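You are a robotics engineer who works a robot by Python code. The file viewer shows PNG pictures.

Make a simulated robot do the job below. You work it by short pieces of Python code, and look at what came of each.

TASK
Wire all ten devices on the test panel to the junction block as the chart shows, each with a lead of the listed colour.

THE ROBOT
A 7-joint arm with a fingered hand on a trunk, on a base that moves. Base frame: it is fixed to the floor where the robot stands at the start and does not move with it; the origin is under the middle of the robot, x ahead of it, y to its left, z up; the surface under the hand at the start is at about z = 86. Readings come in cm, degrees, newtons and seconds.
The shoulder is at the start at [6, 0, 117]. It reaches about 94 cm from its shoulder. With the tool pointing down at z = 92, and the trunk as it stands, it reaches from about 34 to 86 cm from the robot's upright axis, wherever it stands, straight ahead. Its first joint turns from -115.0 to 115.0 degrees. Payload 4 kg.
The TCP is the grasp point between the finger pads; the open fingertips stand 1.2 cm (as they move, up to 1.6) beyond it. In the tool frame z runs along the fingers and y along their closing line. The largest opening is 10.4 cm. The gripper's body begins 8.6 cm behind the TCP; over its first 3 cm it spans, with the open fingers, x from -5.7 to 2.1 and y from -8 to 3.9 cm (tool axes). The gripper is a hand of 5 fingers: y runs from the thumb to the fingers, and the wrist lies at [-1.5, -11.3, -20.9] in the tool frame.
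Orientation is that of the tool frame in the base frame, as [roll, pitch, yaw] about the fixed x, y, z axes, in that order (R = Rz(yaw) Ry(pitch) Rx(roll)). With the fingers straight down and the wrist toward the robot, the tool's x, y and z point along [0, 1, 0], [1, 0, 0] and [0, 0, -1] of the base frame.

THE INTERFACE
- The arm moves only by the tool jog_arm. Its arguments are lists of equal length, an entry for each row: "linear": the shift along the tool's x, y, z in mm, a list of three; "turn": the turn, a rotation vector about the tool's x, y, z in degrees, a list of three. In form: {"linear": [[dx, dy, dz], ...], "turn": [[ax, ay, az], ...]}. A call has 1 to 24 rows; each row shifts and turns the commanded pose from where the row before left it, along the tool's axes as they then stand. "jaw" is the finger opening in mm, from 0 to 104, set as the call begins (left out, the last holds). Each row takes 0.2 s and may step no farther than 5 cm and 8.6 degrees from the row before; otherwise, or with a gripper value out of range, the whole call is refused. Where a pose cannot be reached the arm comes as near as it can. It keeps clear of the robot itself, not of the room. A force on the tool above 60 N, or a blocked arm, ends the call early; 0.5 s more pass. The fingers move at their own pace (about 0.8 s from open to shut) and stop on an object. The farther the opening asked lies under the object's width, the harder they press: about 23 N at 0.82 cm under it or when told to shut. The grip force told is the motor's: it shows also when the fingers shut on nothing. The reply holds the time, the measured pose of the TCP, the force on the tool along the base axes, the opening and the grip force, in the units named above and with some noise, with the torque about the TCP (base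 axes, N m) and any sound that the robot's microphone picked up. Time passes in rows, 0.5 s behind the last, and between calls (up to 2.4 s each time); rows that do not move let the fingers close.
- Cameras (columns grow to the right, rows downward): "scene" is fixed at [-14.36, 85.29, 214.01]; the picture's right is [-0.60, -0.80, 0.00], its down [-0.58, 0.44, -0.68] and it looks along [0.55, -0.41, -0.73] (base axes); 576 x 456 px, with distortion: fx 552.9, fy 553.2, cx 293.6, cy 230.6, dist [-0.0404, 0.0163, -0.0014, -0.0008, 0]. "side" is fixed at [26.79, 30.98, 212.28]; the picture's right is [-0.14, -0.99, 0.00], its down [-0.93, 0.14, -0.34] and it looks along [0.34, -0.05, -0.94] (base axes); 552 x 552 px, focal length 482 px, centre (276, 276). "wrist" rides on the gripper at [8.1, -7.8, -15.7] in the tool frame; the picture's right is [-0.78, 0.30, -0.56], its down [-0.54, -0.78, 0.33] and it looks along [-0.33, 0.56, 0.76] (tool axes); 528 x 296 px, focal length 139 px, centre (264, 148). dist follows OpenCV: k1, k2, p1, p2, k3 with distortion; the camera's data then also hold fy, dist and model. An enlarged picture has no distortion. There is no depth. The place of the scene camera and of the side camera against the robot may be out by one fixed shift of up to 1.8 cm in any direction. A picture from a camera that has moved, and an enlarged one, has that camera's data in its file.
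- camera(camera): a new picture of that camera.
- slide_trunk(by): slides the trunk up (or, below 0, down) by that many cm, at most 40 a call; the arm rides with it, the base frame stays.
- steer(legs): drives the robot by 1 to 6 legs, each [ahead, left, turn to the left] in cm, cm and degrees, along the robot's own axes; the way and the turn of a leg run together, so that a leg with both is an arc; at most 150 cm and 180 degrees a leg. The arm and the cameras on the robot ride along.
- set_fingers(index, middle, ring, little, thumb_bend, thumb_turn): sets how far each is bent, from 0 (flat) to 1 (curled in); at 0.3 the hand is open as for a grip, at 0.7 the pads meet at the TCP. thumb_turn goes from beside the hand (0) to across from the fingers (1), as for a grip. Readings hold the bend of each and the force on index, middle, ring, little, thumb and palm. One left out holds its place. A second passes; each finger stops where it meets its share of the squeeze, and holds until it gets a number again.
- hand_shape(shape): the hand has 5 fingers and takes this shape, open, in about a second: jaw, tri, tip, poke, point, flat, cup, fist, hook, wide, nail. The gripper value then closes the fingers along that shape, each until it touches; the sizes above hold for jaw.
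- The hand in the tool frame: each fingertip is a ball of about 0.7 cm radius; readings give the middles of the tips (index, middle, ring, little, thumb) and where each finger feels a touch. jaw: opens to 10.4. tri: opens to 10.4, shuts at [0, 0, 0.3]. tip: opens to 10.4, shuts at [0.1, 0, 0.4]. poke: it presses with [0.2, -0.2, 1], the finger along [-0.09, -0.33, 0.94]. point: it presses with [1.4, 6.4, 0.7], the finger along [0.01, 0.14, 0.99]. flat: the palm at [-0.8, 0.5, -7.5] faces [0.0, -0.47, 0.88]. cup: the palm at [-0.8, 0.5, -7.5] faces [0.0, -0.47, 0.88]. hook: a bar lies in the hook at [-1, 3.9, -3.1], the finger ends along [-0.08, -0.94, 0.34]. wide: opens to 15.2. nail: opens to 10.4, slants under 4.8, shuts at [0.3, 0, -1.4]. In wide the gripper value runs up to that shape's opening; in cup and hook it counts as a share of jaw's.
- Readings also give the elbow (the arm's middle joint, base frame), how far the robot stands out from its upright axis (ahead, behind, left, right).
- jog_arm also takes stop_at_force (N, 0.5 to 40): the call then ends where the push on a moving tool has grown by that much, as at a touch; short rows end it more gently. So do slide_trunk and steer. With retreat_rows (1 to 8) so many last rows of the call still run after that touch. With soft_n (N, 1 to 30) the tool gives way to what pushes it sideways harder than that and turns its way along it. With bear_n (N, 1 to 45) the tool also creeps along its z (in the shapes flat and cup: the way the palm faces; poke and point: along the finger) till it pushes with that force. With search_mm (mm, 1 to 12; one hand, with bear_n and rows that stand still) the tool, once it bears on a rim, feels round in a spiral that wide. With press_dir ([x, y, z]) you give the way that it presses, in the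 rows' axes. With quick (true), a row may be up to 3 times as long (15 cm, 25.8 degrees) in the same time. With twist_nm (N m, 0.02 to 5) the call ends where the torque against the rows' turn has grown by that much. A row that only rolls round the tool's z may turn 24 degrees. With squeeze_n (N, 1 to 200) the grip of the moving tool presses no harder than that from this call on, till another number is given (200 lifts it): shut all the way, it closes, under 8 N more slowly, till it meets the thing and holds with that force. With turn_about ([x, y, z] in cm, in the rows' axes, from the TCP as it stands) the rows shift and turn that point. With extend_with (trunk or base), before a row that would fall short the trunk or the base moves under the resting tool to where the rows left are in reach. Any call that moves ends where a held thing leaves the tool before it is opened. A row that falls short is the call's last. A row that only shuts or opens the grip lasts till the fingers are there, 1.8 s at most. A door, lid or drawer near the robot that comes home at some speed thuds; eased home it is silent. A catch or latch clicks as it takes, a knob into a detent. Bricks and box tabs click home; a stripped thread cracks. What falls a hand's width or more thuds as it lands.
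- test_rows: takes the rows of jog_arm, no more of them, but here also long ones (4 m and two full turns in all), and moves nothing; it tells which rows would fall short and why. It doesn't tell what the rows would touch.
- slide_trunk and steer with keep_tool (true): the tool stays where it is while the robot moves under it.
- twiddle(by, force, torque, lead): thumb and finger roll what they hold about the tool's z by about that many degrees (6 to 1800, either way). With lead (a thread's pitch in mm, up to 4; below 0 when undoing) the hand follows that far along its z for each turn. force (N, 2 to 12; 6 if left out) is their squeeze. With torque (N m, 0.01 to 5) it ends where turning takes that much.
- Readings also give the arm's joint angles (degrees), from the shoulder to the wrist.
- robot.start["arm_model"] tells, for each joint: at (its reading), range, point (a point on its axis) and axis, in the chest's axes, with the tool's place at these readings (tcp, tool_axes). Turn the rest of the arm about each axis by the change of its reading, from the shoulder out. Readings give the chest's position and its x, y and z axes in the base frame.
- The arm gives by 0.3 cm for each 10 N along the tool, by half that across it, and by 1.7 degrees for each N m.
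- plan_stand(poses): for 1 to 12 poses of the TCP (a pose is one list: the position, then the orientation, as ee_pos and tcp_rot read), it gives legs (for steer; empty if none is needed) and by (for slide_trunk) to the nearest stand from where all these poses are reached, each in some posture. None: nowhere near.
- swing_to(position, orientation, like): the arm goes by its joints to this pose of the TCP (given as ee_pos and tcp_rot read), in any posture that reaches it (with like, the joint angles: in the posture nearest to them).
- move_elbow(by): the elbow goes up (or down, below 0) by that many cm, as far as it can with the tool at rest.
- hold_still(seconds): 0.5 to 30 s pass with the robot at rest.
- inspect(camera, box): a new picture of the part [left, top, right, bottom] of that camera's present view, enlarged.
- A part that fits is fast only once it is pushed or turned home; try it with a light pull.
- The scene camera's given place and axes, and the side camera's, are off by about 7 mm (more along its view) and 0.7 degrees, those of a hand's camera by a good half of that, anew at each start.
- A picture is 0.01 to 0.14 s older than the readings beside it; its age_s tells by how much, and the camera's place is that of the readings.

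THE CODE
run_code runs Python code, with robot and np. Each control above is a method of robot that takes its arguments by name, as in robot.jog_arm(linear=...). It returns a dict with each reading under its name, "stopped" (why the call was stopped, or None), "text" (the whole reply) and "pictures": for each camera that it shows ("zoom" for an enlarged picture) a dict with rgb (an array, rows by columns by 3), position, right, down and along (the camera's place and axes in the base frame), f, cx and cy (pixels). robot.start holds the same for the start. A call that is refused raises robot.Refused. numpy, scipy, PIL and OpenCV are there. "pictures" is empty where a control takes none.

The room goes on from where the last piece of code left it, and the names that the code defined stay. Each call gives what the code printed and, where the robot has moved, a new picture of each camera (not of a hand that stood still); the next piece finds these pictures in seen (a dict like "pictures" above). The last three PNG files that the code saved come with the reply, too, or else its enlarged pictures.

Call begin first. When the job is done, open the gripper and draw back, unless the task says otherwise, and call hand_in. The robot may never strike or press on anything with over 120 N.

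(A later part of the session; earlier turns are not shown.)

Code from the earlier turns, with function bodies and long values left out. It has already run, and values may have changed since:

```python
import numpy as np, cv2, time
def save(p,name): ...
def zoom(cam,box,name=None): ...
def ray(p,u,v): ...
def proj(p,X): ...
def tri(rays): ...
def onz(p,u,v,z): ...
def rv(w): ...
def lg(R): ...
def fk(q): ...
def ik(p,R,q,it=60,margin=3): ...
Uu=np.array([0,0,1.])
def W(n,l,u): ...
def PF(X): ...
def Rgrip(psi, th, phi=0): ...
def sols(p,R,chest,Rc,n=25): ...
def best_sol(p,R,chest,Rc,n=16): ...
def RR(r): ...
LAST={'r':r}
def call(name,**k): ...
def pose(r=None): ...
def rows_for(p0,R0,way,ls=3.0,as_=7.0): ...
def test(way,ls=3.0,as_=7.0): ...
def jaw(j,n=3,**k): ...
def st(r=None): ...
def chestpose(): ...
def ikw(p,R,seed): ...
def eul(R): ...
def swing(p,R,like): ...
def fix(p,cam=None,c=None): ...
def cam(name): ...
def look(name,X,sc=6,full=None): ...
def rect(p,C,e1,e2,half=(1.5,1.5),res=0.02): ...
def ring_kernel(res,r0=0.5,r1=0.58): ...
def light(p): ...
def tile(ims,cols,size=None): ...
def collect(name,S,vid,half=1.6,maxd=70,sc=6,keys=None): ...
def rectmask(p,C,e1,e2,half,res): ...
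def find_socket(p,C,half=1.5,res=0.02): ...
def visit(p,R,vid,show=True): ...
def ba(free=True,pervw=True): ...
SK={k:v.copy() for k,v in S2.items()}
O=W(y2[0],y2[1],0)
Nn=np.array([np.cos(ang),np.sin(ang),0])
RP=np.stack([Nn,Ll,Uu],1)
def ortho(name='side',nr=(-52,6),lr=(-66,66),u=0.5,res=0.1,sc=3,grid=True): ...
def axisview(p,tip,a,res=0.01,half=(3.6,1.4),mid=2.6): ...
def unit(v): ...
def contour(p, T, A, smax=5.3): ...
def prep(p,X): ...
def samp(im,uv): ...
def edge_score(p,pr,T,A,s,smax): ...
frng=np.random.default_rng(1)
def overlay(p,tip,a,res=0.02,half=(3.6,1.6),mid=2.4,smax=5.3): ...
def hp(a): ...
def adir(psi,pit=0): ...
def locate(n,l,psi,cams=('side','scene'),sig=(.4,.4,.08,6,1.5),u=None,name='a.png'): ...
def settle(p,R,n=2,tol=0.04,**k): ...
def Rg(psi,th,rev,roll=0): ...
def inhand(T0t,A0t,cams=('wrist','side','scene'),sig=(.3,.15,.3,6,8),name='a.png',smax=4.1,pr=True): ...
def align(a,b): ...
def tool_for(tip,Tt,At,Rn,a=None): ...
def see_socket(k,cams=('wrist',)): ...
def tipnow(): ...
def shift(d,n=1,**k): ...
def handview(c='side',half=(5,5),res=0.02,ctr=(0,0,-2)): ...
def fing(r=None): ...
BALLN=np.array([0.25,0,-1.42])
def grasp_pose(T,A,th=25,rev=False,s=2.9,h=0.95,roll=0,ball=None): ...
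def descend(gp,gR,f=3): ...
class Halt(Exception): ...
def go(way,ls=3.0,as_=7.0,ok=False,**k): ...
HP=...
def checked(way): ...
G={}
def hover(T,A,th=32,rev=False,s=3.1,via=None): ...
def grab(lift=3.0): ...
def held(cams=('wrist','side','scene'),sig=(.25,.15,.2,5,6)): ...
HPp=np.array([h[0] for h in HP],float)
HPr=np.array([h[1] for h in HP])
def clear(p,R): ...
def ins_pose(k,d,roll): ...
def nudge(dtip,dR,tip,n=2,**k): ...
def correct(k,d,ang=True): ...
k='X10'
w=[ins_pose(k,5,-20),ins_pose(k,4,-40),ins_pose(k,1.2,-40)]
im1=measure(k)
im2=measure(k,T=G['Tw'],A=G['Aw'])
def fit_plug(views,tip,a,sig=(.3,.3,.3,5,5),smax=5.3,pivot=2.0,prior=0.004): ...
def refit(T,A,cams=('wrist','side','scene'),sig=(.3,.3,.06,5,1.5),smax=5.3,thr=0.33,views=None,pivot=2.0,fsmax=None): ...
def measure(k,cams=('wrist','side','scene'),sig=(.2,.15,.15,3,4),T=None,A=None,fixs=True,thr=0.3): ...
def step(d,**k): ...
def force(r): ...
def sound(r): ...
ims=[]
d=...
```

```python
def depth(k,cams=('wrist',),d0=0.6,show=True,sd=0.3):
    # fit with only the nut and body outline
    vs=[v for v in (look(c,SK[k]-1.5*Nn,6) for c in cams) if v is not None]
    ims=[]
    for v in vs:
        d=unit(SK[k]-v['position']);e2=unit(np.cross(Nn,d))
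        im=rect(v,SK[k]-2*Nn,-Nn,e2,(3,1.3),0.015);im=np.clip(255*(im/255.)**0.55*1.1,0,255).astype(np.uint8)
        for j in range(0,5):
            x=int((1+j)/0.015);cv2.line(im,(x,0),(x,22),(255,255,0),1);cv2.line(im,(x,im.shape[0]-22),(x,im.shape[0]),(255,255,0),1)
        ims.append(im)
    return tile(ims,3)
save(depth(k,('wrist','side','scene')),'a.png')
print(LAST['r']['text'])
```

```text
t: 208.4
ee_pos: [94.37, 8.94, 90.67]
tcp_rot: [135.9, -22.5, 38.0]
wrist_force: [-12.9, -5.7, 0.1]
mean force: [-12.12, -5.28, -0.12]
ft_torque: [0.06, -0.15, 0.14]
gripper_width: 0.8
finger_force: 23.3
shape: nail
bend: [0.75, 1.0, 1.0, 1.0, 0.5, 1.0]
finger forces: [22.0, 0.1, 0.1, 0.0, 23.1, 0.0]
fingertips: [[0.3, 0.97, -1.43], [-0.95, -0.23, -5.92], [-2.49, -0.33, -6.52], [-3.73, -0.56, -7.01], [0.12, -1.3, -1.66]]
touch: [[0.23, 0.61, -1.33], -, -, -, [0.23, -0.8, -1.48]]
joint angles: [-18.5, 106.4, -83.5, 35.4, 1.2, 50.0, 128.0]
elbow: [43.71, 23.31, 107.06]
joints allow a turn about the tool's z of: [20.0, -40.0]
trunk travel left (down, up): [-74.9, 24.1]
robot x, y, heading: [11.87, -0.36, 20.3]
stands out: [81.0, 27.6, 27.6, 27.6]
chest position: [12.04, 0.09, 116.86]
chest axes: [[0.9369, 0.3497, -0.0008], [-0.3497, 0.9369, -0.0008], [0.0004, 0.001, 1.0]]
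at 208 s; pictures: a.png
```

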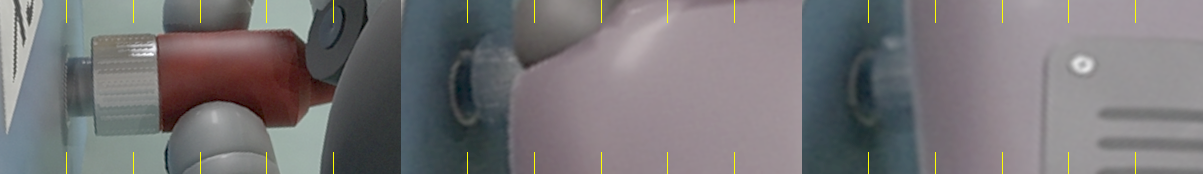

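```python
ims=[]
for i in range(6):
    r=step([0.17,0,0]);d+=0.17;F=force(r)
    print(round(d,2),'tip',(pose()[0]+pose()[1]@G['Tt']-SK[k])@RP,'F',F,r['finger_force'],sound(r),r['stopped']);fing()
    ims.append(depth(k))
    if F[0]<-22 or r['stopped'] or sound(r) or r['finger forces'][0]<5: break
save(tile(ims,3),'a.png');print(r['text'])
```

```text
1.47 tip [ 1.37 -0.12  0.04] F [-10.12   0.53  -0.63] 23.2 [] None
  t 209.3 ff 23.2 [21.9, 0.1, 0.1, 0.0, 22.6, 0.0] tips [0.3, 0.97, -1.43] [0.24, -1.33, -1.61] touch [0.34, 0.53, -1.39] [0.31, -0.82, -1.5] 
1.64 tip [ 1.35 -0.06 -0.04] F [-14.53   1.71  -0.55] 23.0 [] None
  t 210.2 ff 23.0 [21.9, 0.0, 0.0, 0.0, 24.4, 0.0] tips [0.43, 1.03, -1.48] [0.24, -1.33, -1.61] touch [0.29, 0.6, -1.48] [0.32, -0.81, -1.43] 
1.81 tip [ 1.39 -0.07 -0.03] F [-17.29   1.81  -0.61] 22.8 [] None
  t 211.1 ff 22.8 [22.1, 0.0, 0.0, 0.0, 24.6, 0.1] tips [0.43, 1.03, -1.48] [0.24, -1.33, -1.61] touch [0.31, 0.6, -1.49] [0.33, -0.77, -1.48] 
1.98 tip [ 1.52 -0.02  0.05] F [-18.53   2.39  -0.57] 22.7 [] None
  t 212.0 ff 22.7 [23.4, 0.0, 0.1, 0.1, 26.1, 0.0] tips [0.43, 1.03, -1.48] [0.02, -1.27, -1.68] touch [0.24, 0.61, -1.52] [0.12, -0.86, -1.52] 
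2.15 tip [1.54 0.01 0.12] F [-19.99   2.97  -1.3 ] 22.8 [] None
  t 212.9 ff 22.8 [23.4, 0.0, 0.1, 0.1, 27.7, 0.0] tips [0.43, 1.03, -1.48] [-0.13, -1.2, -1.74] touch [0.23, 0.65, -1.48] [0.05, -0.87, -1.66] 
2.32 tip [1.74 0.   0.09] F [-22.5    4.25  -1.79] 22.8 [] None
  t 213.8 ff 22.8 [23.8, 0.0, 0.0, 0.0, 28.9, 0.1] tips [0.43, 1.03, -1.48] [-0.13, -1.2, -1.74] touch [0.35, 0.71, -1.49] [-0.06, -0.88, -1.64] 
t: 213.8
ee_pos: [95.09, 9.35, 90.62]
tcp_rot: [136.0, -22.7, 37.7]
wrist_force: [-21.9, -4.0, -1.8]
mean force: [-22.53, -4.09, -1.79]
ft_torque: [0.07, -0.26, 0.12]
gripper_width: 0.9
finger_force: 22.8
shape: nail
bend: [0.75, 1.0, 1.0, 1.0, 0.5, 1.0]
finger forces: [23.8, 0.0, 0.0, 0.0, 28.9, 0.1]
fingertips: [[0.43, 1.03, -1.48], [-0.95, -0.23, -5.92], [-2.49, -0.33, -6.52], [-3.73, -0.56, -7.01], [-0.13, -1.2, -1.74]]
touch: [[0.35, 0.71, -1.49], -, -, -, [-0.06, -0.88, -1.64]]
joint angles: [-15.6, 106.4, -84.0, 29.9, 0.8, 52.9, 128.2]
elbow: [44.54, 21.97, 107.05]
joints allow a turn about the tool's z of: [10.0, -40.0]
trunk travel left (down, up): [-74.9, 24.1]
robot x, y, heading: [11.87, -0.36, 20.3]
stands out: [81.8, 27.6, 27.6, 27.6]
chest position: [11.9, 0.15, 116.86]
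chest axes: [[0.9368, 0.3498, 0.0], [-0.3498, 0.9368, -0.0012], [-0.0005, 0.0011, 1.0]]
at 214 s; pictures: scene, wrist, side
```

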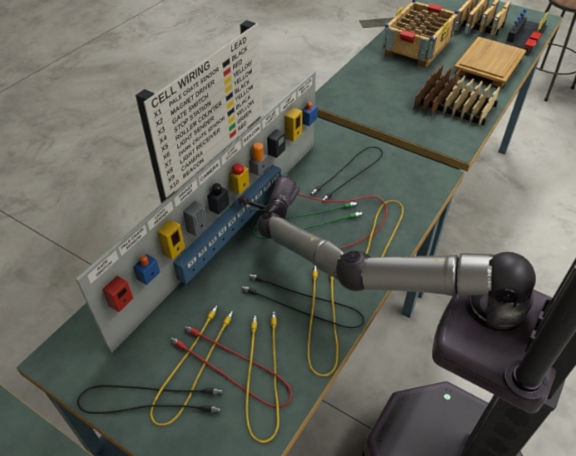

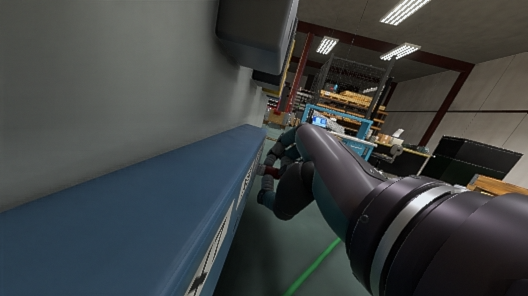

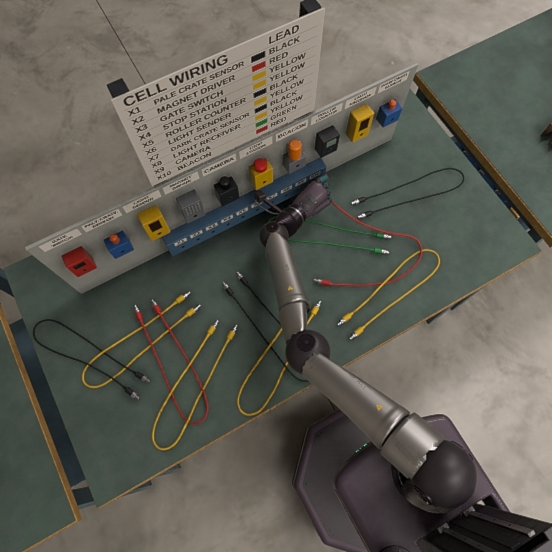

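```python
save(tile(ims,3),'d1.png')
for s in (-0.5,-0.4,-0.25,-0.2,-0.15):
    r=step([s,0,0]);F=force(r);print('tip',(pose()[0]+pose()[1]@G['Tt']-SK[k])@RP,'F',F)
    if F[0]>2.5:break
save(depth(k),'d2.png')
```

```text
tip [ 1.71 -0.04  0.13] F [-13.13   1.6    0.16]
tip [1.52 0.2  0.  ] F [-3.62 -0.3  -0.06]
tip [1.55 0.16 0.11] F [ 2.14 -1.74 -0.37]
tip [1.43 0.22 0.  ] F [ 6.93 -2.09  0.11]
at 217 s; pictures: scene, wrist, side, d2.png
```

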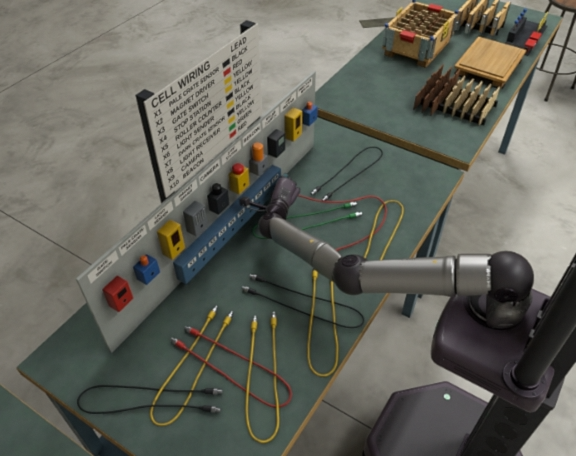

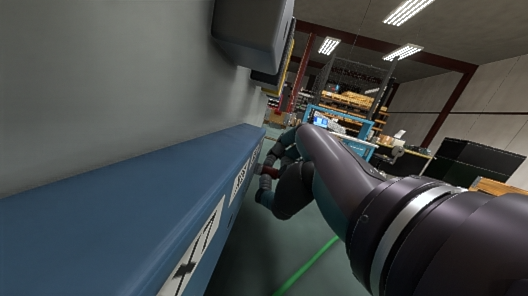

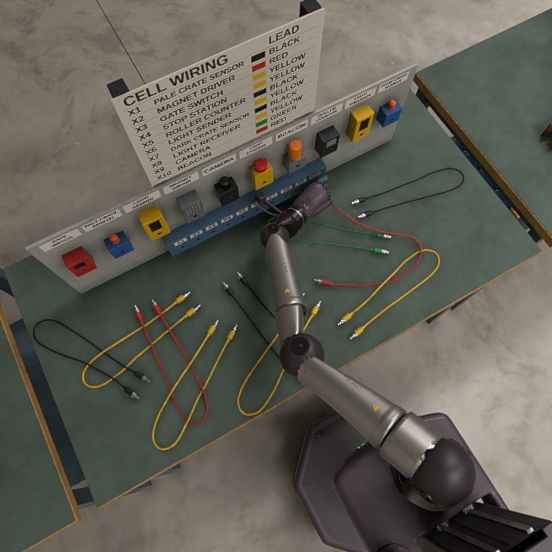

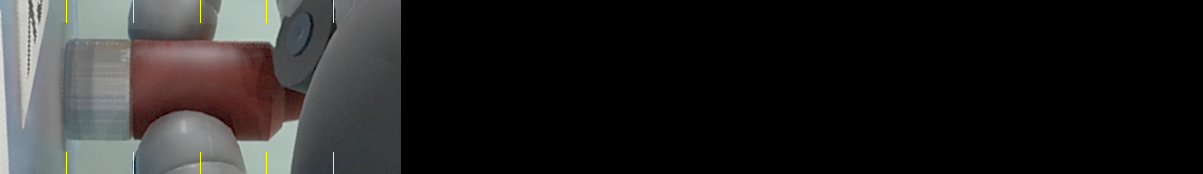

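```python
step([0.3,0,0])
def release(back=6,j=28):
    jaw(j,4);p,R=pose();y=R[:,1];up=unit(np.cross(Nn,y));up*=np.sign(-up@R[:,2])
    go([(p+2.2*up-0.5*Nn,R),(p+4*up-back*Nn+2*Uu,R)],ls=1.2,stop_at_force=8)
release();st()
p,R=pose();way=[(W(-16,-16,14),Rg(0,32,False))];go(checked(way));st()
print(PF(LAST['r']['elbow']))
save(tile([look(c,SK[k]-4*Nn,4)['rgb'] for c in('wrist','scene')],2),'a.png')
```

```text
t 224.3 P [ -7.2  -19.23   9.73] F [ 0.09 -0.04 -0.5 ] w 2.85 ff 0.1 q [-34, 101, -80, 62, 2, 39, 124] stop None
t 226.6 P [-16.13 -15.76  13.73] F [-0.37  0.14 -0.3 ] w 2.86 ff 0.1 q [-32, 57, -54, 95, 9, 14, 100] stop None
[-50.93  14.73  50.04]
at 227 s; pictures: scene, wrist, side, a.png
```

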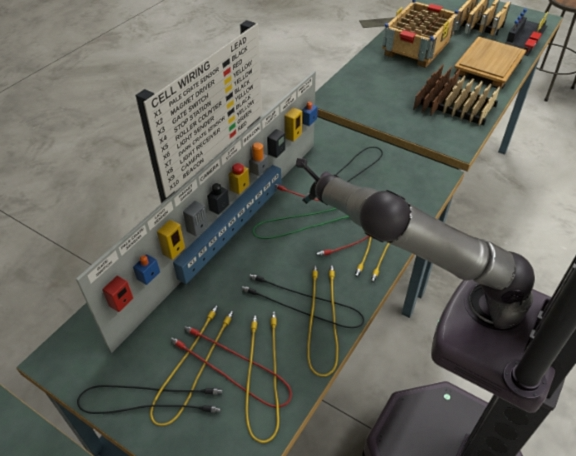

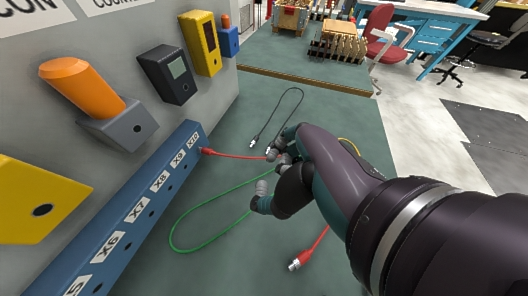

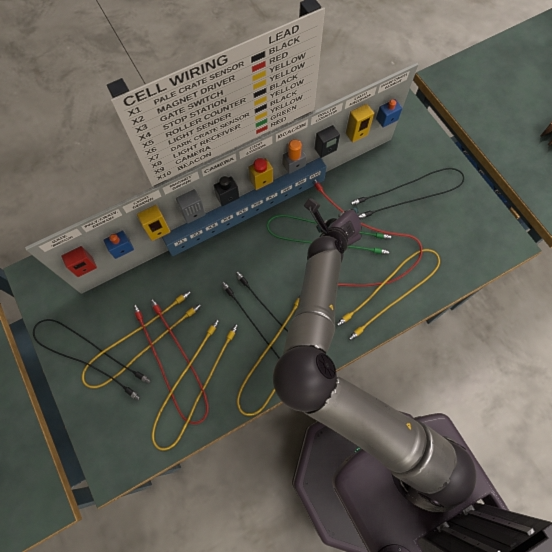

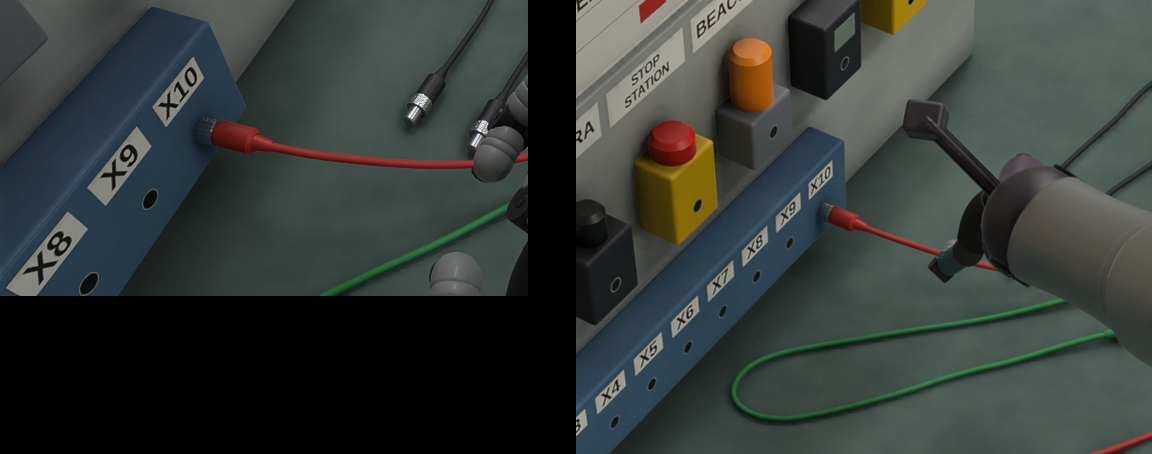

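```python
def links(q):
    c,Rc=chestpose();pts=fk(q)[2];return PF(c+pts@Rc.T)
def park():
    p,R=pose();P=PF(p)
    way=[(W(min(P[0],-25),P[1],max(P[2],22)),R),(W(-42,-20,26),Rgrip(40,20)),(W(-58,-42,26),Rgrip(0,15))]
    go(checked(way),ls=4,as_=8);st()
park()
save(ortho(),'m1.png')
```

```text
t 231.7 P [-57.84 -42.28  26.3 ] F [ 0.69 -0.16  0.4 ] w 2.86 ff 0.0 q [5, 13, -71, 119, 40, 20, -10] stop None
at 232 s; pictures: scene, wrist, side, m1.png
```

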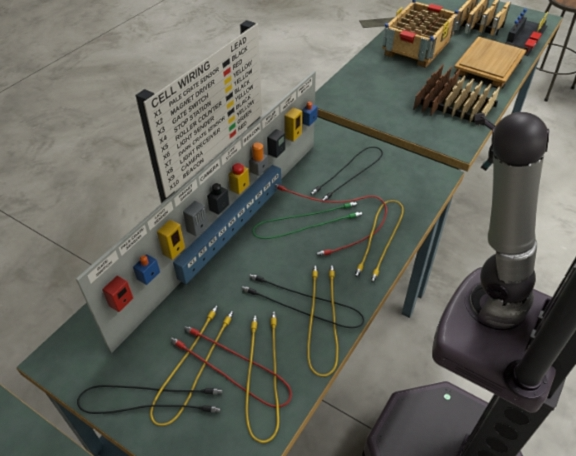

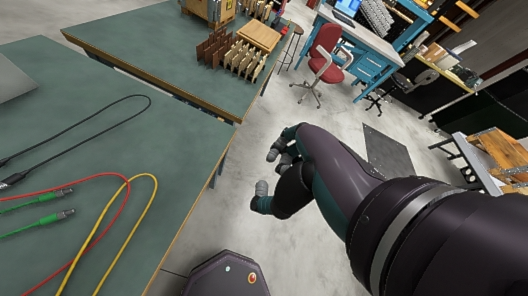

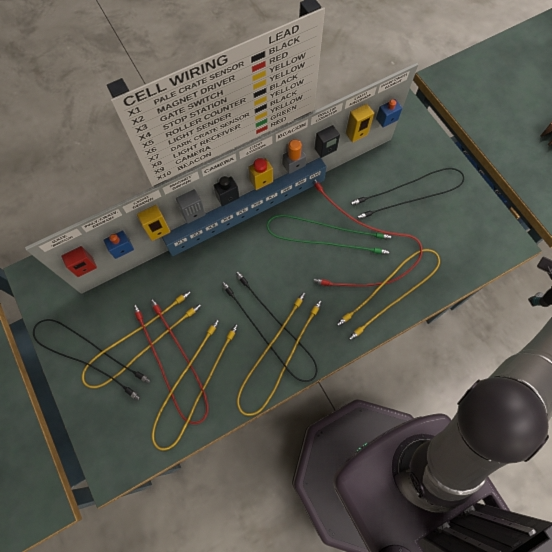

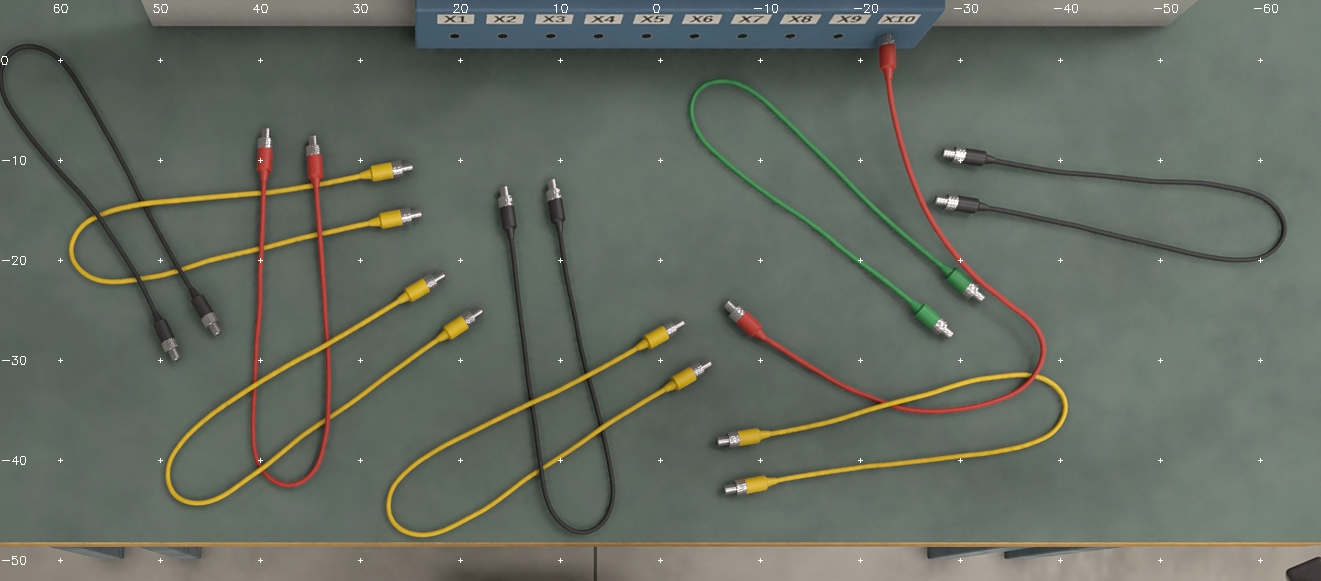

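```python
T,A,_=locate(-27.5,-29.0,-130,name=None)
r=call('move_elbow',by=20);st()
def hover(T,A,th=32,rev=False,s=3.1,via=None,j=24):
    gp,gR=grasp_pose(T,A,th=th,rev=rev,s=s,h=0.9)
    go(checked((via or [])+[(gp+7*Uu,gR),(gp+2.2*Uu,gR)]),jaw=j);call('hold_still',seconds=0.5);st()
    T0=T.copy();T0[2]=O[2]+0.64
    T1,A1,sc,im=refit(T0,adir(hp(A)[0]),sig=(.2,.2,.05,4,1.0),thr=0.4);print('plug',PF(T1),hp(A1),sc,'moved',(T1-T)@RP)
    if max(sc.values())<0.4: T1,A1=T,A
    G.update(T=T1,A=A1,th=th,rev=rev,s=s);return im
im1=hover(T,A,th=0,rev=True,s=3.0,via=[(W(-38,-30,16),Rgrip(45,5))])
im2=grab(lift=2.5);st()
save(tile([im1,im2],1),'a.png')
```

```text
plug [-27.62 -28.92   0.68] (-131.3, -0.0) [0.42, 0.47]
t 232.8 P [-57.85 -42.28  26.31] F [-0.19  0.61  0.3 ] w 2.86 ff 0.2 q [17, 8, -56, 119, 24, 18, 4] stop None
t 237.3 P [-25.88 -26.57   1.5 ] F [0.41 0.36 0.17] w 2.39 ff 0.0 q [19, 51, -8, 99, 45, -7, -28] stop None
plug [-27.59 -29.03   0.64] (-131.5, 0.1) {'wrist': 0.42, 'side': 0.17, 'scene': 0.19} moved [ 0.03 -0.11 -0.04]
down -0.13 [2.2, 0.0, 0.0, 0.0, 0.1, 0.1] [[0.59, 1.52, -0.7], None, None, None, None]
  t 242.5 ff 23.1 [21.2, 0.1, 0.1, 0.0, 20.2, 0.0] tips [0.23, 0.98, -1.37] [0.37, -1.28, -1.57] touch [0.31, 0.72, -1.35] [0.29, -0.8, -1.57] 
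  t 244.0 ff 22.7 [20.3, 0.0, 0.0, 0.0, 20.3, 0.0] tips [0.23, 0.98, -1.37] [0.37, -1.28, -1.57] touch [0.25, 0.65, -1.45] [0.22, -0.86, -1.67] 
held [-27.1  -29.24   2.14] (-122.0, -15.7) {'wrist': 0.3, 'side': 0.19, 'scene': 0.14} tool [-2.49  0.5  -0.37] [-0.95  0.16  0.27] pinch [ 0.36  0.01 -1.17]
t 244.0 P [-25.82 -27.04   1.79] F [-0.42 -0.27  0.2 ] w 0.86 ff 22.7 q [19, 51, -8, 98, 44, -6, -27] stop None
at 244 s; pictures: scene, wrist, side, a.png
```

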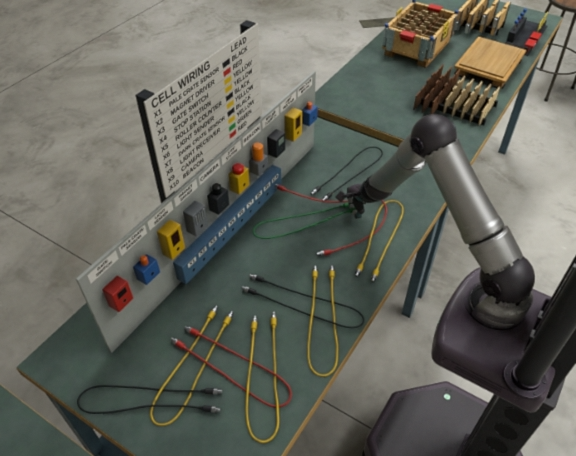

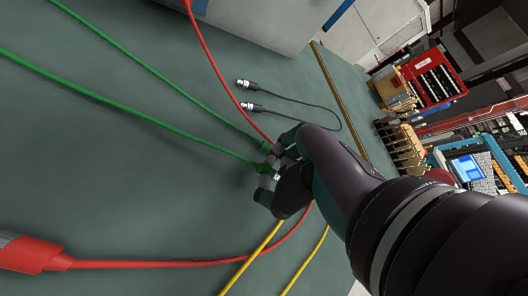

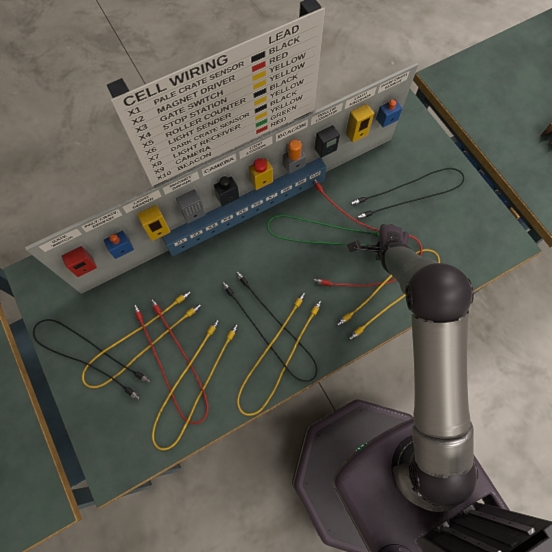

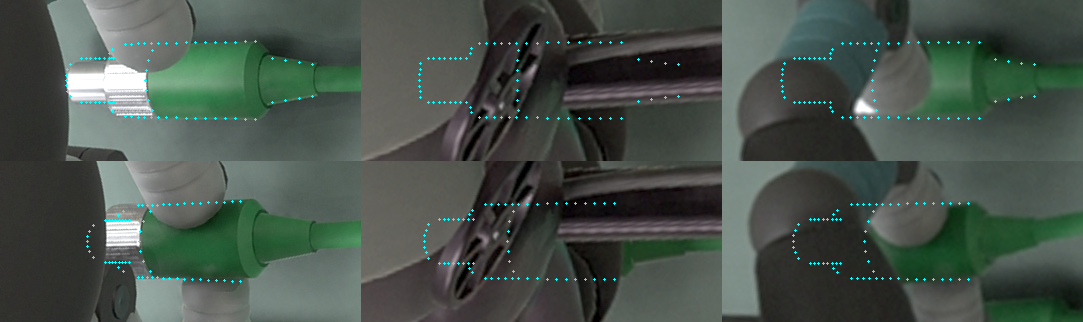

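```python
def Rv(psi_t): return Rgrip(psi_t,0)
def at(n,l,u,R): return (W(n,l,u)-R@BALLN,R)
def laydown(j=24):
    p,R=pose();C=p+R@BALLN;dz=PF(C)[2]-0.9
    if dz>1.2: shift([0,0,-(dz-1.0)],int(np.ceil(dz/1.0)))
    r=shift([0,0,-1.6],7,stop_at_force=3);st();jaw(j,4);shift([0,0,5],4)
way=[at(-27,-26,5,Rv(90)),at(-24,-24,5,Rv(135)),at(-18,-19,4,Rv(180))]
go(checked(way),ls=2,as_=6);st();fing()
laydown()
go(checked([at(-25,-25,14,Rv(120)),at(-40,-35,22,Rv(60))]))
save(ortho(nr=(-46,0),lr=(-46,10),res=0.07),'m1.png')
```

```text
t 249.4 P [-17.73 -18.92   2.5 ] F [ 0.49 -0.4  -0.1 ] w 0.85 ff 23.1 q [40, 85, 50, 36, -17, 83, -110] stop None
  t 249.4 ff 23.1 [20.7, 0.0, 0.0, 0.0, 20.7, 0.0] tips [0.23, 0.98, -1.37] [0.37, -1.28, -1.57] touch [0.25, 0.67, -1.45] [0.35, -0.8, -1.56] 
t 252.7 P [-17.7  -19.11  -0.81] F [0.37 0.4  1.3 ] w 0.92 ff 22.9 q [38, 88, 50, 33, -17, 82, -112] stop stopped in row 7: the force on the tool changed by as much as was asked; the commanded pose now lies on the row's line, as far along as the tool got
at 261 s; pictures: scene, wrist, side, m1.png
```

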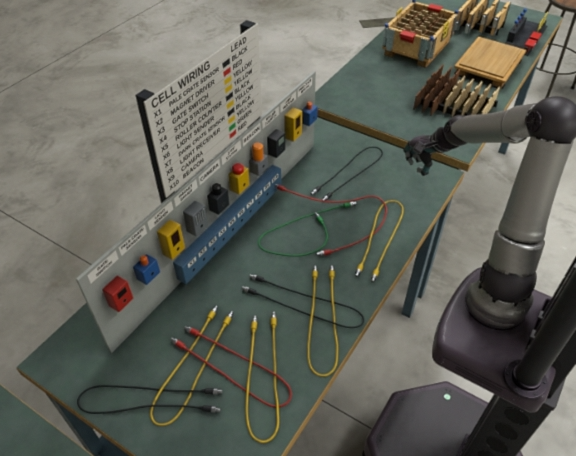

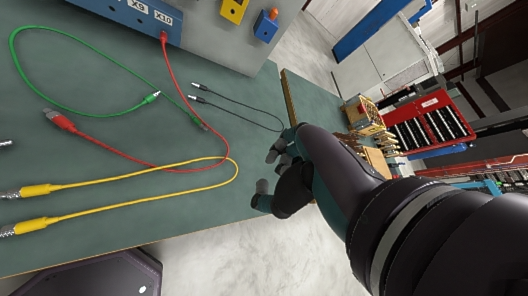

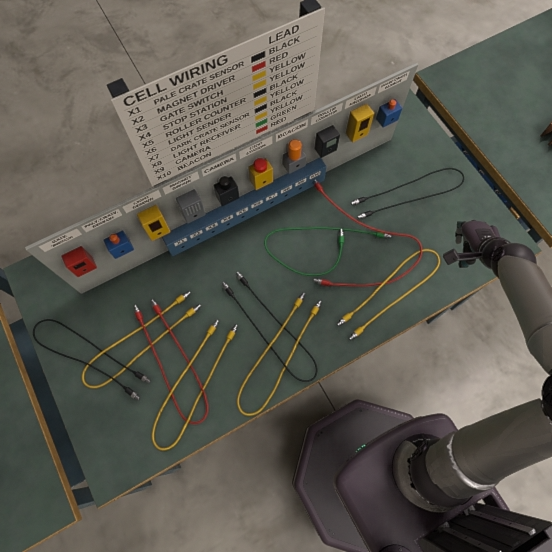

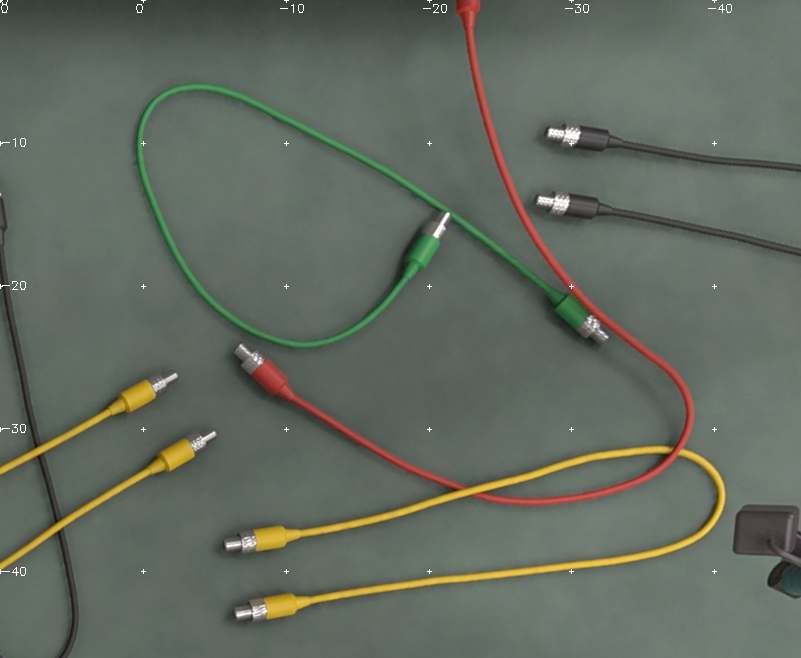

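```python
def carry(k,roll,via=None,d1=6):
    w=(via or [])+[ins_pose(k,d1+2,roll*0.5),ins_pose(k,d1-2,roll),ins_pose(k,1.4,roll)]
    t=test(w+[ins_pose(k,-2.0,roll)])
    if not t.startswith('every row'): raise Halt(t)
    print('clear at seat',clear(*ins_pose(k,-1.5,roll)))
    go(checked(w),ls=2,as_=6);call('hold_still',seconds=0.5);st();fing();print('elbow',PF(LAST['r']['elbow']))
def servo(k,cams=('wrist','side','scene'),n=3,sig0=(.25,.25,.25,4,6)):
    ims=[measure(k,cams,sig=sig0)]
    for i in range(n):
        correct(k,0.7,ang=(i==0 or np.degrees(np.arccos(G['Aw']@Nn))>2));call('hold_still',seconds=0.5)
        im=measure(k,cams,sig=(.12,.12,.12,2.5,2.5),T=G['Tw'],A=G['Aw'])
        e=(G['Tw']-SK[k])@RP
        if np.hypot(e[1],e[2])<0.06 and np.degrees(np.arccos(G['Aw']@Nn))<3: break
    return tile(ims+[im],1)
def held(cams=('wrist','side','scene'),sig=(.2,.1,.15,4,5)):
    p,R=pose();T,A,sc,im=refit(p+R@G['Tt'],R@G['At'],cams,sig,4.1,0.36,pivot=G['s'],fsmax=2.0)
    if max(sc.values())>0.36: G['Tt'],G['At']=R.T@(T-p),R.T@A
    print('held',PF(T),hp(A),sc,'tool',G['Tt'],G['At'],'pinch',G['Tt']-G['s']*G['At'])
    return im
T,A,_=locate(-14.9,-21.3,-35,name=None)
im1=hover(T,A,via=[(W(-30,-25,16),Rg(10,25,False))])
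im2=grab(lift=3);st()
save(tile([im1,im2],1),'a.png')
k='X9';carry(k,-40)
save(servo(k),'b.png')
```

```text
plug [-15.08 -21.1    0.65] (-32.5, 0.1) [0.41, 0.43]
t 265.6 P [-17.06 -19.73   1.48] F [ 0.13 -0.24  0.09] w 2.38 ff 0.1 q [-35, 99, -80, 74, 52, 51, 113] stop None
plug [-15.   -21.08   0.63] (-31.5, -0.0) {'wrist': 0.42, 'side': 0.21, 'scene': 0.11} moved [ 0.08  0.02 -0.02]
down -0.0 [0.0, 0.6, 0.1, 0.0, 0.1, 0.0] [None, [-0.67, 0.15, -2.35], None, None, None]
  t 271.7 ff 23.3 [21.6, 0.1, 0.1, 0.0, 21.6, 0.0] tips [0.27, 1.07, -1.42] [0.23, -1.27, -1.58] touch [0.24, 0.68, -1.35] [0.32, -0.76, -1.58] 
  t 273.2 ff 22.3 [21.6, 0.0, 0.0, 0.0, 21.5, 0.0] tips [0.27, 1.07, -1.42] [0.23, -1.27, -1.58] touch [0.26, 0.76, -1.44] [0.37, -0.88, -1.57] 
held [-14.96 -20.85   3.93] (-29.0, 4.8) {'wrist': 0.41, 'side': 0.37, 'scene': 0.18} tool [ 2.83 -0.32  0.14] [ 0.89 -0.04  0.45] pinch [ 0.07 -0.2  -1.26]
t 273.2 P [-17.25 -19.83   2.56] F [ 0.27 -0.96 -0.5 ] w 0.83 ff 22.3 q [-36, 97, -80, 76, 52, 49, 111] stop None
clear at seat (2.7, 0.7)
t 277.2 P [ -3.79 -16.93   4.83] F [-0.03 -0.29 -0.13] w 0.82 ff 23.3 q [-28, 110, -92, 45, 16, 51, 122] stop None
  t 277.2 ff 23.3 [21.2, 0.0, 0.1, 0.1, 21.3, 0.0] tips [0.27, 1.07, -1.42] [0.23, -1.27, -1.58] touch [0.3, 0.74, -1.35] [0.2, -0.79, -1.66] 
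elbow [-46.78  14.56  19.21]
meas X9 [-1.37  0.06  0.31] (0.3, 1.0) {'wrist': 0.56, 'side': 0.33, 'scene': 0.26} {'shift': [0.04, -0.04, 0.1]} tool [ 2.78 -0.11 -0.14] [ 0.9  -0.03  0.44]
meas X9 [-0.61 -0.11 -0.09] (-1.6, -0.6) {'wrist': 0.48, 'side': 0.26, 'scene': 0.16} {'shift': [0.04, -0.02, 0.06]} tool [ 2.83 -0.08  0.  ] [ 0.88 -0.02  0.47]
meas X9 [-0.69 -0.07 -0.01] (-2.1, -1.2) {'wrist': 0.53, 'side': 0.26, 'scene': 0.17} {'shift': [0.06, 0.01, 0.01]} tool [ 2.86 -0.08 -0.02] [ 0.88 -0.02  0.48]
meas X9 [-0.71 -0.07 -0.05] (-0.7, -0.5) {'wrist': 0.52, 'side': 0.29, 'scene': 0.22} {'shift': [0.08, -0.0, 0.04]} tool [ 2.84 -0.06  0.03] [ 0.88 -0.02  0.48]
at 281 s; pictures: scene, wrist, side, a.png, b.png
```

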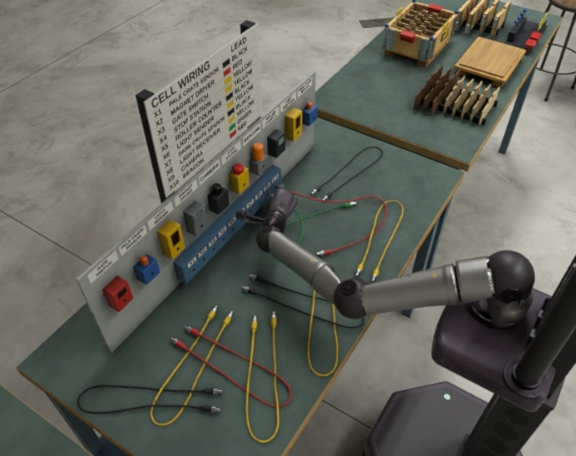

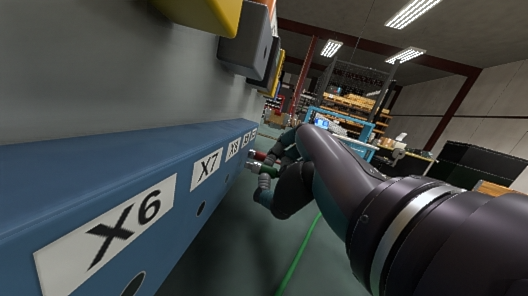

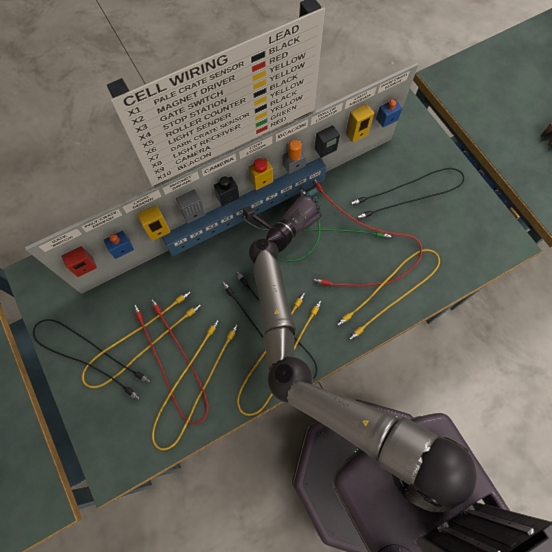

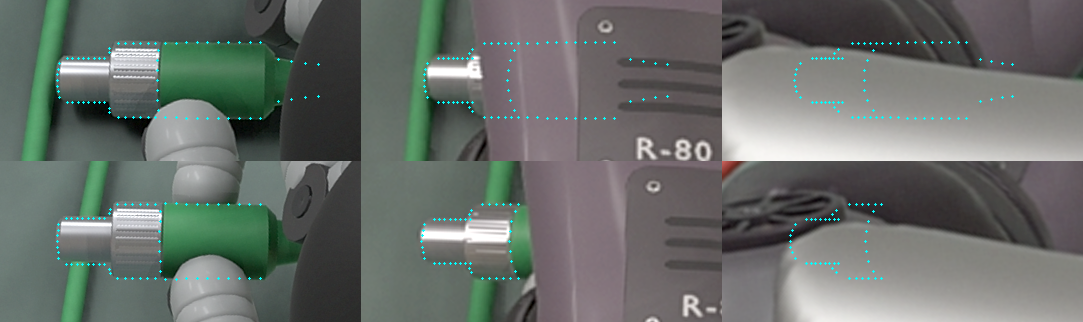

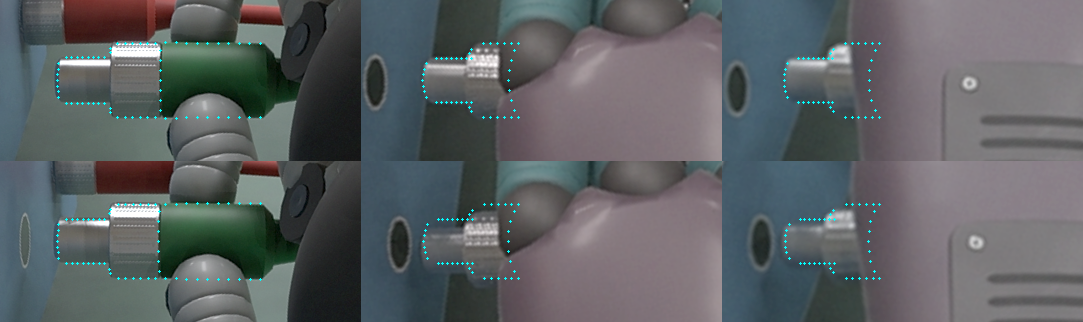

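```python
_contour=contour
def contour(p,T,A,smax=5.3):
    P,Nv,w=_contour(p,T,A,smax)
    if smax<2: return P[:,:-7],Nv[:,:-7],w[:-7]
    return P,Nv,w
def edge_score(p,pr,T,A,s,smax):
    P,Nv,w=contour(p,T,A,smax);n,m=P.shape[:2]
    a=samp(pr[s],proj(p,(P+s*Nv).reshape(-1,3)).reshape(n,m,2));b=samp(pr[s],proj(p,(P-s*Nv).reshape(-1,3)).reshape(n,m,2))
    g=np.linalg.norm(a-b,axis=2)
    return (g/(g+(45 if smax>=2 else 22))*w).sum(1)/w.sum()
def measure(k,cams=('wrist','side','scene'),sig=(.2,.15,.15,3,4),T=None,A=None,fixs=True,thr=0.36):
    p,R=pose()
    if T is None: T,A=p+R@G['Tt'],R@G['At']
    vs=[];info={}
    for c in cams:
        v=look(c,T-1.2*A,6)
        if v is None: continue
        X,s,_=find_socket(v,SK[k],1.3)
        if s>0.7 and np.linalg.norm(X-SK[k])<(0.6 if c=='wrist' else 0.15):
            d=SK[k]-X;e=unit(SK[k]-v['position']);d=d-(d@e)*e
            v['position']=v['position']+d;info[c]=round(float(np.linalg.norm(d)),2)
        vs.append(v)
    T,A,sc,im=refit(T,A,sig=sig,smax=4.1,thr=thr,views=vs,pivot=2.0,fsmax=1.5)
    G['Tt'],G['At']=R.T@(T-p),R.T@A;G['Tw'],G['Aw']=T,A;G['sc']=sc
    print('meas',k,(T-SK[k])@RP,hp(A),sc,info,'tool',G['Tt'],G['At'])
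    return im
save(servo(k,sig0=(.15,.15,.15,3,3)),'b.png')
```

```text
meas X9 [-0.71  0.15  0.05] (0.3, -0.0) {'wrist': 0.51, 'side': 0.53, 'scene': 0.42} {'wrist': 0.09, 'side': 0.0, 'scene': 0.01} tool [ 2.94 -0.17 -0.16] [ 0.88 -0.02  0.47]
meas X9 [-0.72  0.06 -0.05] (0.5, -0.3) {'wrist': 0.51, 'side': 0.53, 'scene': 0.43} {'wrist': 0.07, 'side': 0.0, 'scene': 0.01} tool [ 2.79 -0.35 -0.04] [ 0.88 -0.03  0.47]
meas X9 [-0.73 -0.06 -0.02] (-0.1, -0.2) {'wrist': 0.51, 'side': 0.52, 'scene': 0.42} {'wrist': 0.04, 'side': 0.0, 'scene': 0.01} tool [ 2.9  -0.19 -0.08] [ 0.88 -0.02  0.47]
meas X9 [-0.67  0.11  0.01] (0.4, -0.1) {'wrist': 0.51, 'side': 0.54, 'scene': 0.42} {'wrist': 0.07, 'side': 0.0, 'scene': 0.01} tool [ 2.96 -0.17 -0.04] [ 0.88 -0.03  0.47]
at 285 s; pictures: scene, wrist, side, b.png
```

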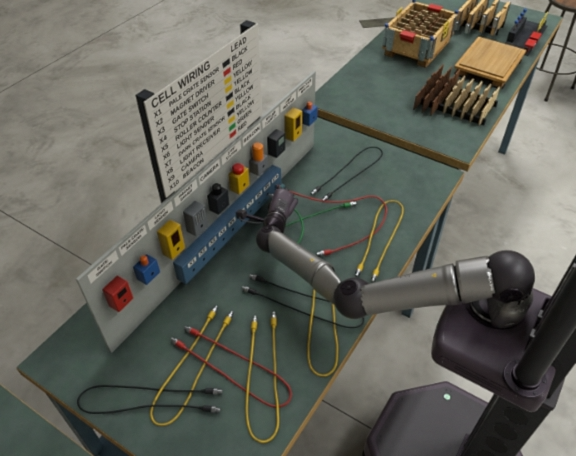

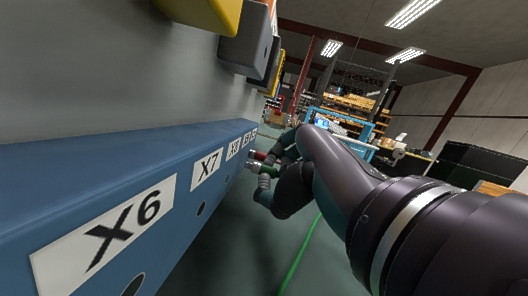

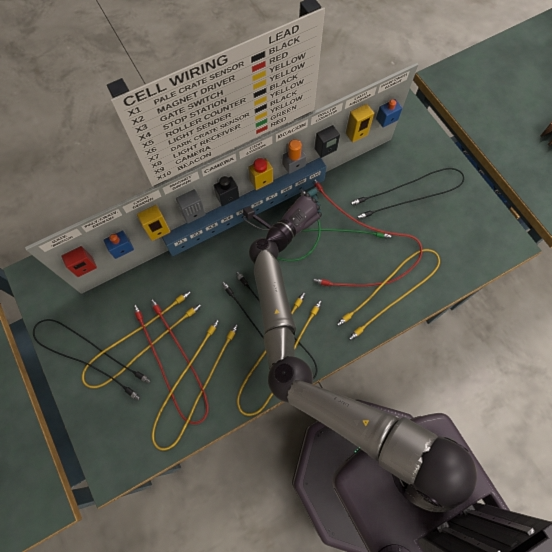

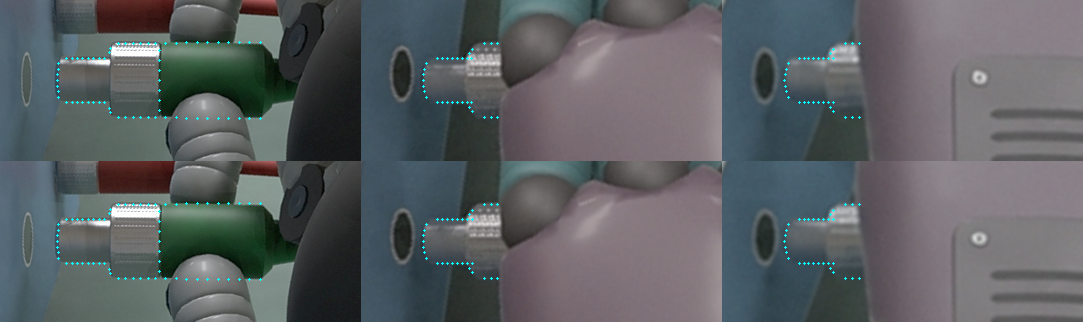

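```python
def step(d,n=2,**k):
    p,R=pose();v=(R.T@(RP@np.array(d,float))*10).tolist()
    return call('jog_arm',linear=[v]+[[0,0,0]]*n,turn=[[0,0,0]]*(n+1),**k)
def depth(k,cams=('wrist',)):
    ims=[]
    for c in cams:
        v=look(c,SK[k]-1.5*Nn,6)
        d=unit(SK[k]-v['position']);e2=unit(np.cross(Nn,d))
        im=rect(v,SK[k]-2*Nn,-Nn,e2,(2.7,1.3),0.015);im=np.clip(255*(im/255.)**0.55*1.1,0,255).astype(np.uint8)
        for j in range(0,5):
            x=int((0.7+j)/0.015);cv2.line(im,(x,0),(x,22),(255,255,0),1);cv2.line(im,(x,im.shape[0]-22),(x,im.shape[0]),(255,255,0),1)
        ims.append(im)
    return np.hstack(ims)
def push(k,fmax=19):
    e=(G['Tw']-SK[k])@RP;log=[];ims=[]
    r=step([-e[0]-0.15,-0.7*e[1],-0.7*e[2]]);d=-0.15;log.append((d,force(r)))
    for i in range(14):
        s=0.25 if i<6 else 0.18
        F=log[-1][1];c=np.clip(F[1:]*0.02,-0.06,0.06)*(np.abs(F[1:])>1)
        r=step([s,c[0],c[1]]);d+=s;F=force(r);log.append((d,F))
        if r['stopped'] or min(r['finger forces'][0],r['finger forces'][4])<4: print('TROUBLE',r['stopped']);break
        if i==1: ims.append(depth(k))
        if d<0.7 and F[0]<-(4.5+8*max(d,0)): print('BLOCKED');break
        if F[0]<-fmax: break
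    print('push',' '.join('%.2f:%.1f'%(a,-b[0]) for a,b in log),'lat',log[-1][1][1:]);fing()
    ims.append(depth(k));G['d']=d;G['F']=log[-1][1]
    return ims,(log[-1][1][0]<-fmax and d>1.3)
def pulltest(k,f=4.0):
    log=[];F=G['F']
    for i in range(6):
        s=-np.clip((f+1.0-F[0])/24,0.08,0.5)
        r=step([s,0,0]);F=force(r);log.append((s,F[0]))
        if F[0]>f: break
    im=depth(k);print('pull',' '.join('%.2f:%.1f'%a for a in log))
    if F[0]>0: step([F[0]/24,0,0])
    return im,F[0]>f
def seat(k,name='c.png'):
    ims,ok=push(k)
    if ok:
        im,ok=pulltest(k);ims.append(im)
        if ok: release();st();print('SEATED',k)
    save(tile(ims,3),name);return ok
seat(k)
```

```text
push -0.15:-0.1 0.10:0.9 0.35:2.9 0.60:4.2 0.85:7.6 1.10:11.6 1.35:12.1 1.53:11.0 1.71:16.1 1.89:18.4 2.07:19.8 lat [ 2.07 -0.18]
  t 293.8 ff 22.4 [24.0, 0.1, 0.1, 0.0, 25.8, 0.0] tips [0.35, 1.0, -1.41] [0.02, -1.24, -1.66] touch [0.32, 0.7, -1.46] [-0.02, -0.8, -1.57] 
pull -0.50:-13.3 -0.50:-2.0 -0.29:5.5
t 302.6 P [ -7.52 -14.43   9.72] F [ 0.98  0.59 -0.2 ] w 2.83 ff 0.0 q [-40, 106, -88, 63, 17, 42, 116] stop None
SEATED X9
at 303 s; pictures: scene, wrist, side, c.png
```

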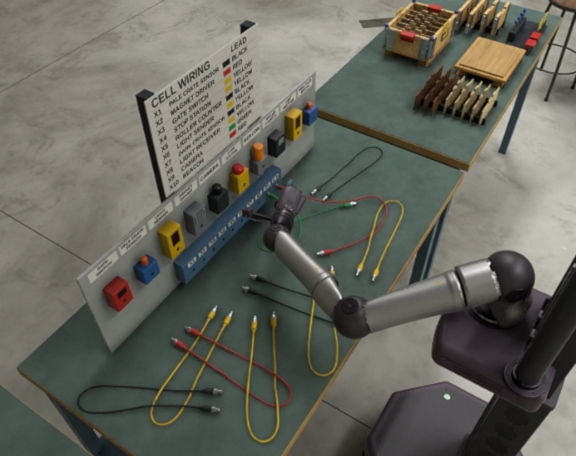

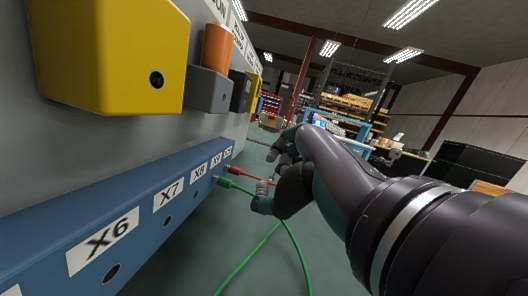

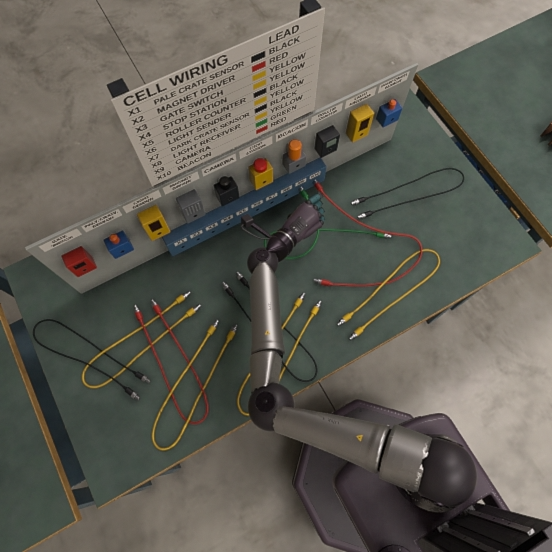

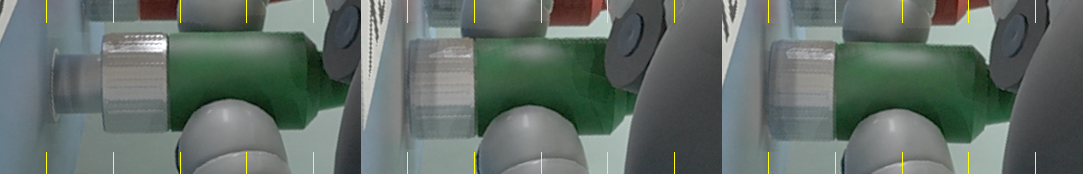

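```python
go(checked([(W(-16,-14,14),Rg(0,32,False))]));call('move_elbow',by=15);st()
go(checked([(W(-22,-22,16),Rg(60,32,False))]));st()
T,A,im0=locate(-42.8,-6.3,98,name=None)
im1=hover(T,A,via=[(W(-34,-14,14),Rg(90,32,False))])
save(tile([im0,im1],1),'a.png')
```

```text
t 306.8 P [-15.95 -14.06  13.94] F [ 0.22  0.02 -0.7 ] w 2.83 ff 0.0 q [-13, 45, -20, 95, -63, 27, 156] stop None
t 309.3 P [-22.14 -22.17  16.01] F [-0.85  0.01  0.  ] w 2.83 ff 0.1 q [-7, 58, -61, 98, -69, -64, 120] stop None
plug [-42.94  -6.47   0.61] (99.9, -0.5) [0.03, 0.48]
t 312.9 P [-42.33  -8.71   1.91] F [0.13 0.09 0.  ] w 2.44 ff 0.0 q [-2, 69, -49, 120, -72, -89, 64] stop None
plug [-43.08  -6.47   0.63] (100.4, -0.1) {'wrist': 0.4, 'side': 0.03, 'scene': 0.38} moved [-0.14 -0.    0.02]
at 313 s; pictures: scene, wrist, side, a.png
```

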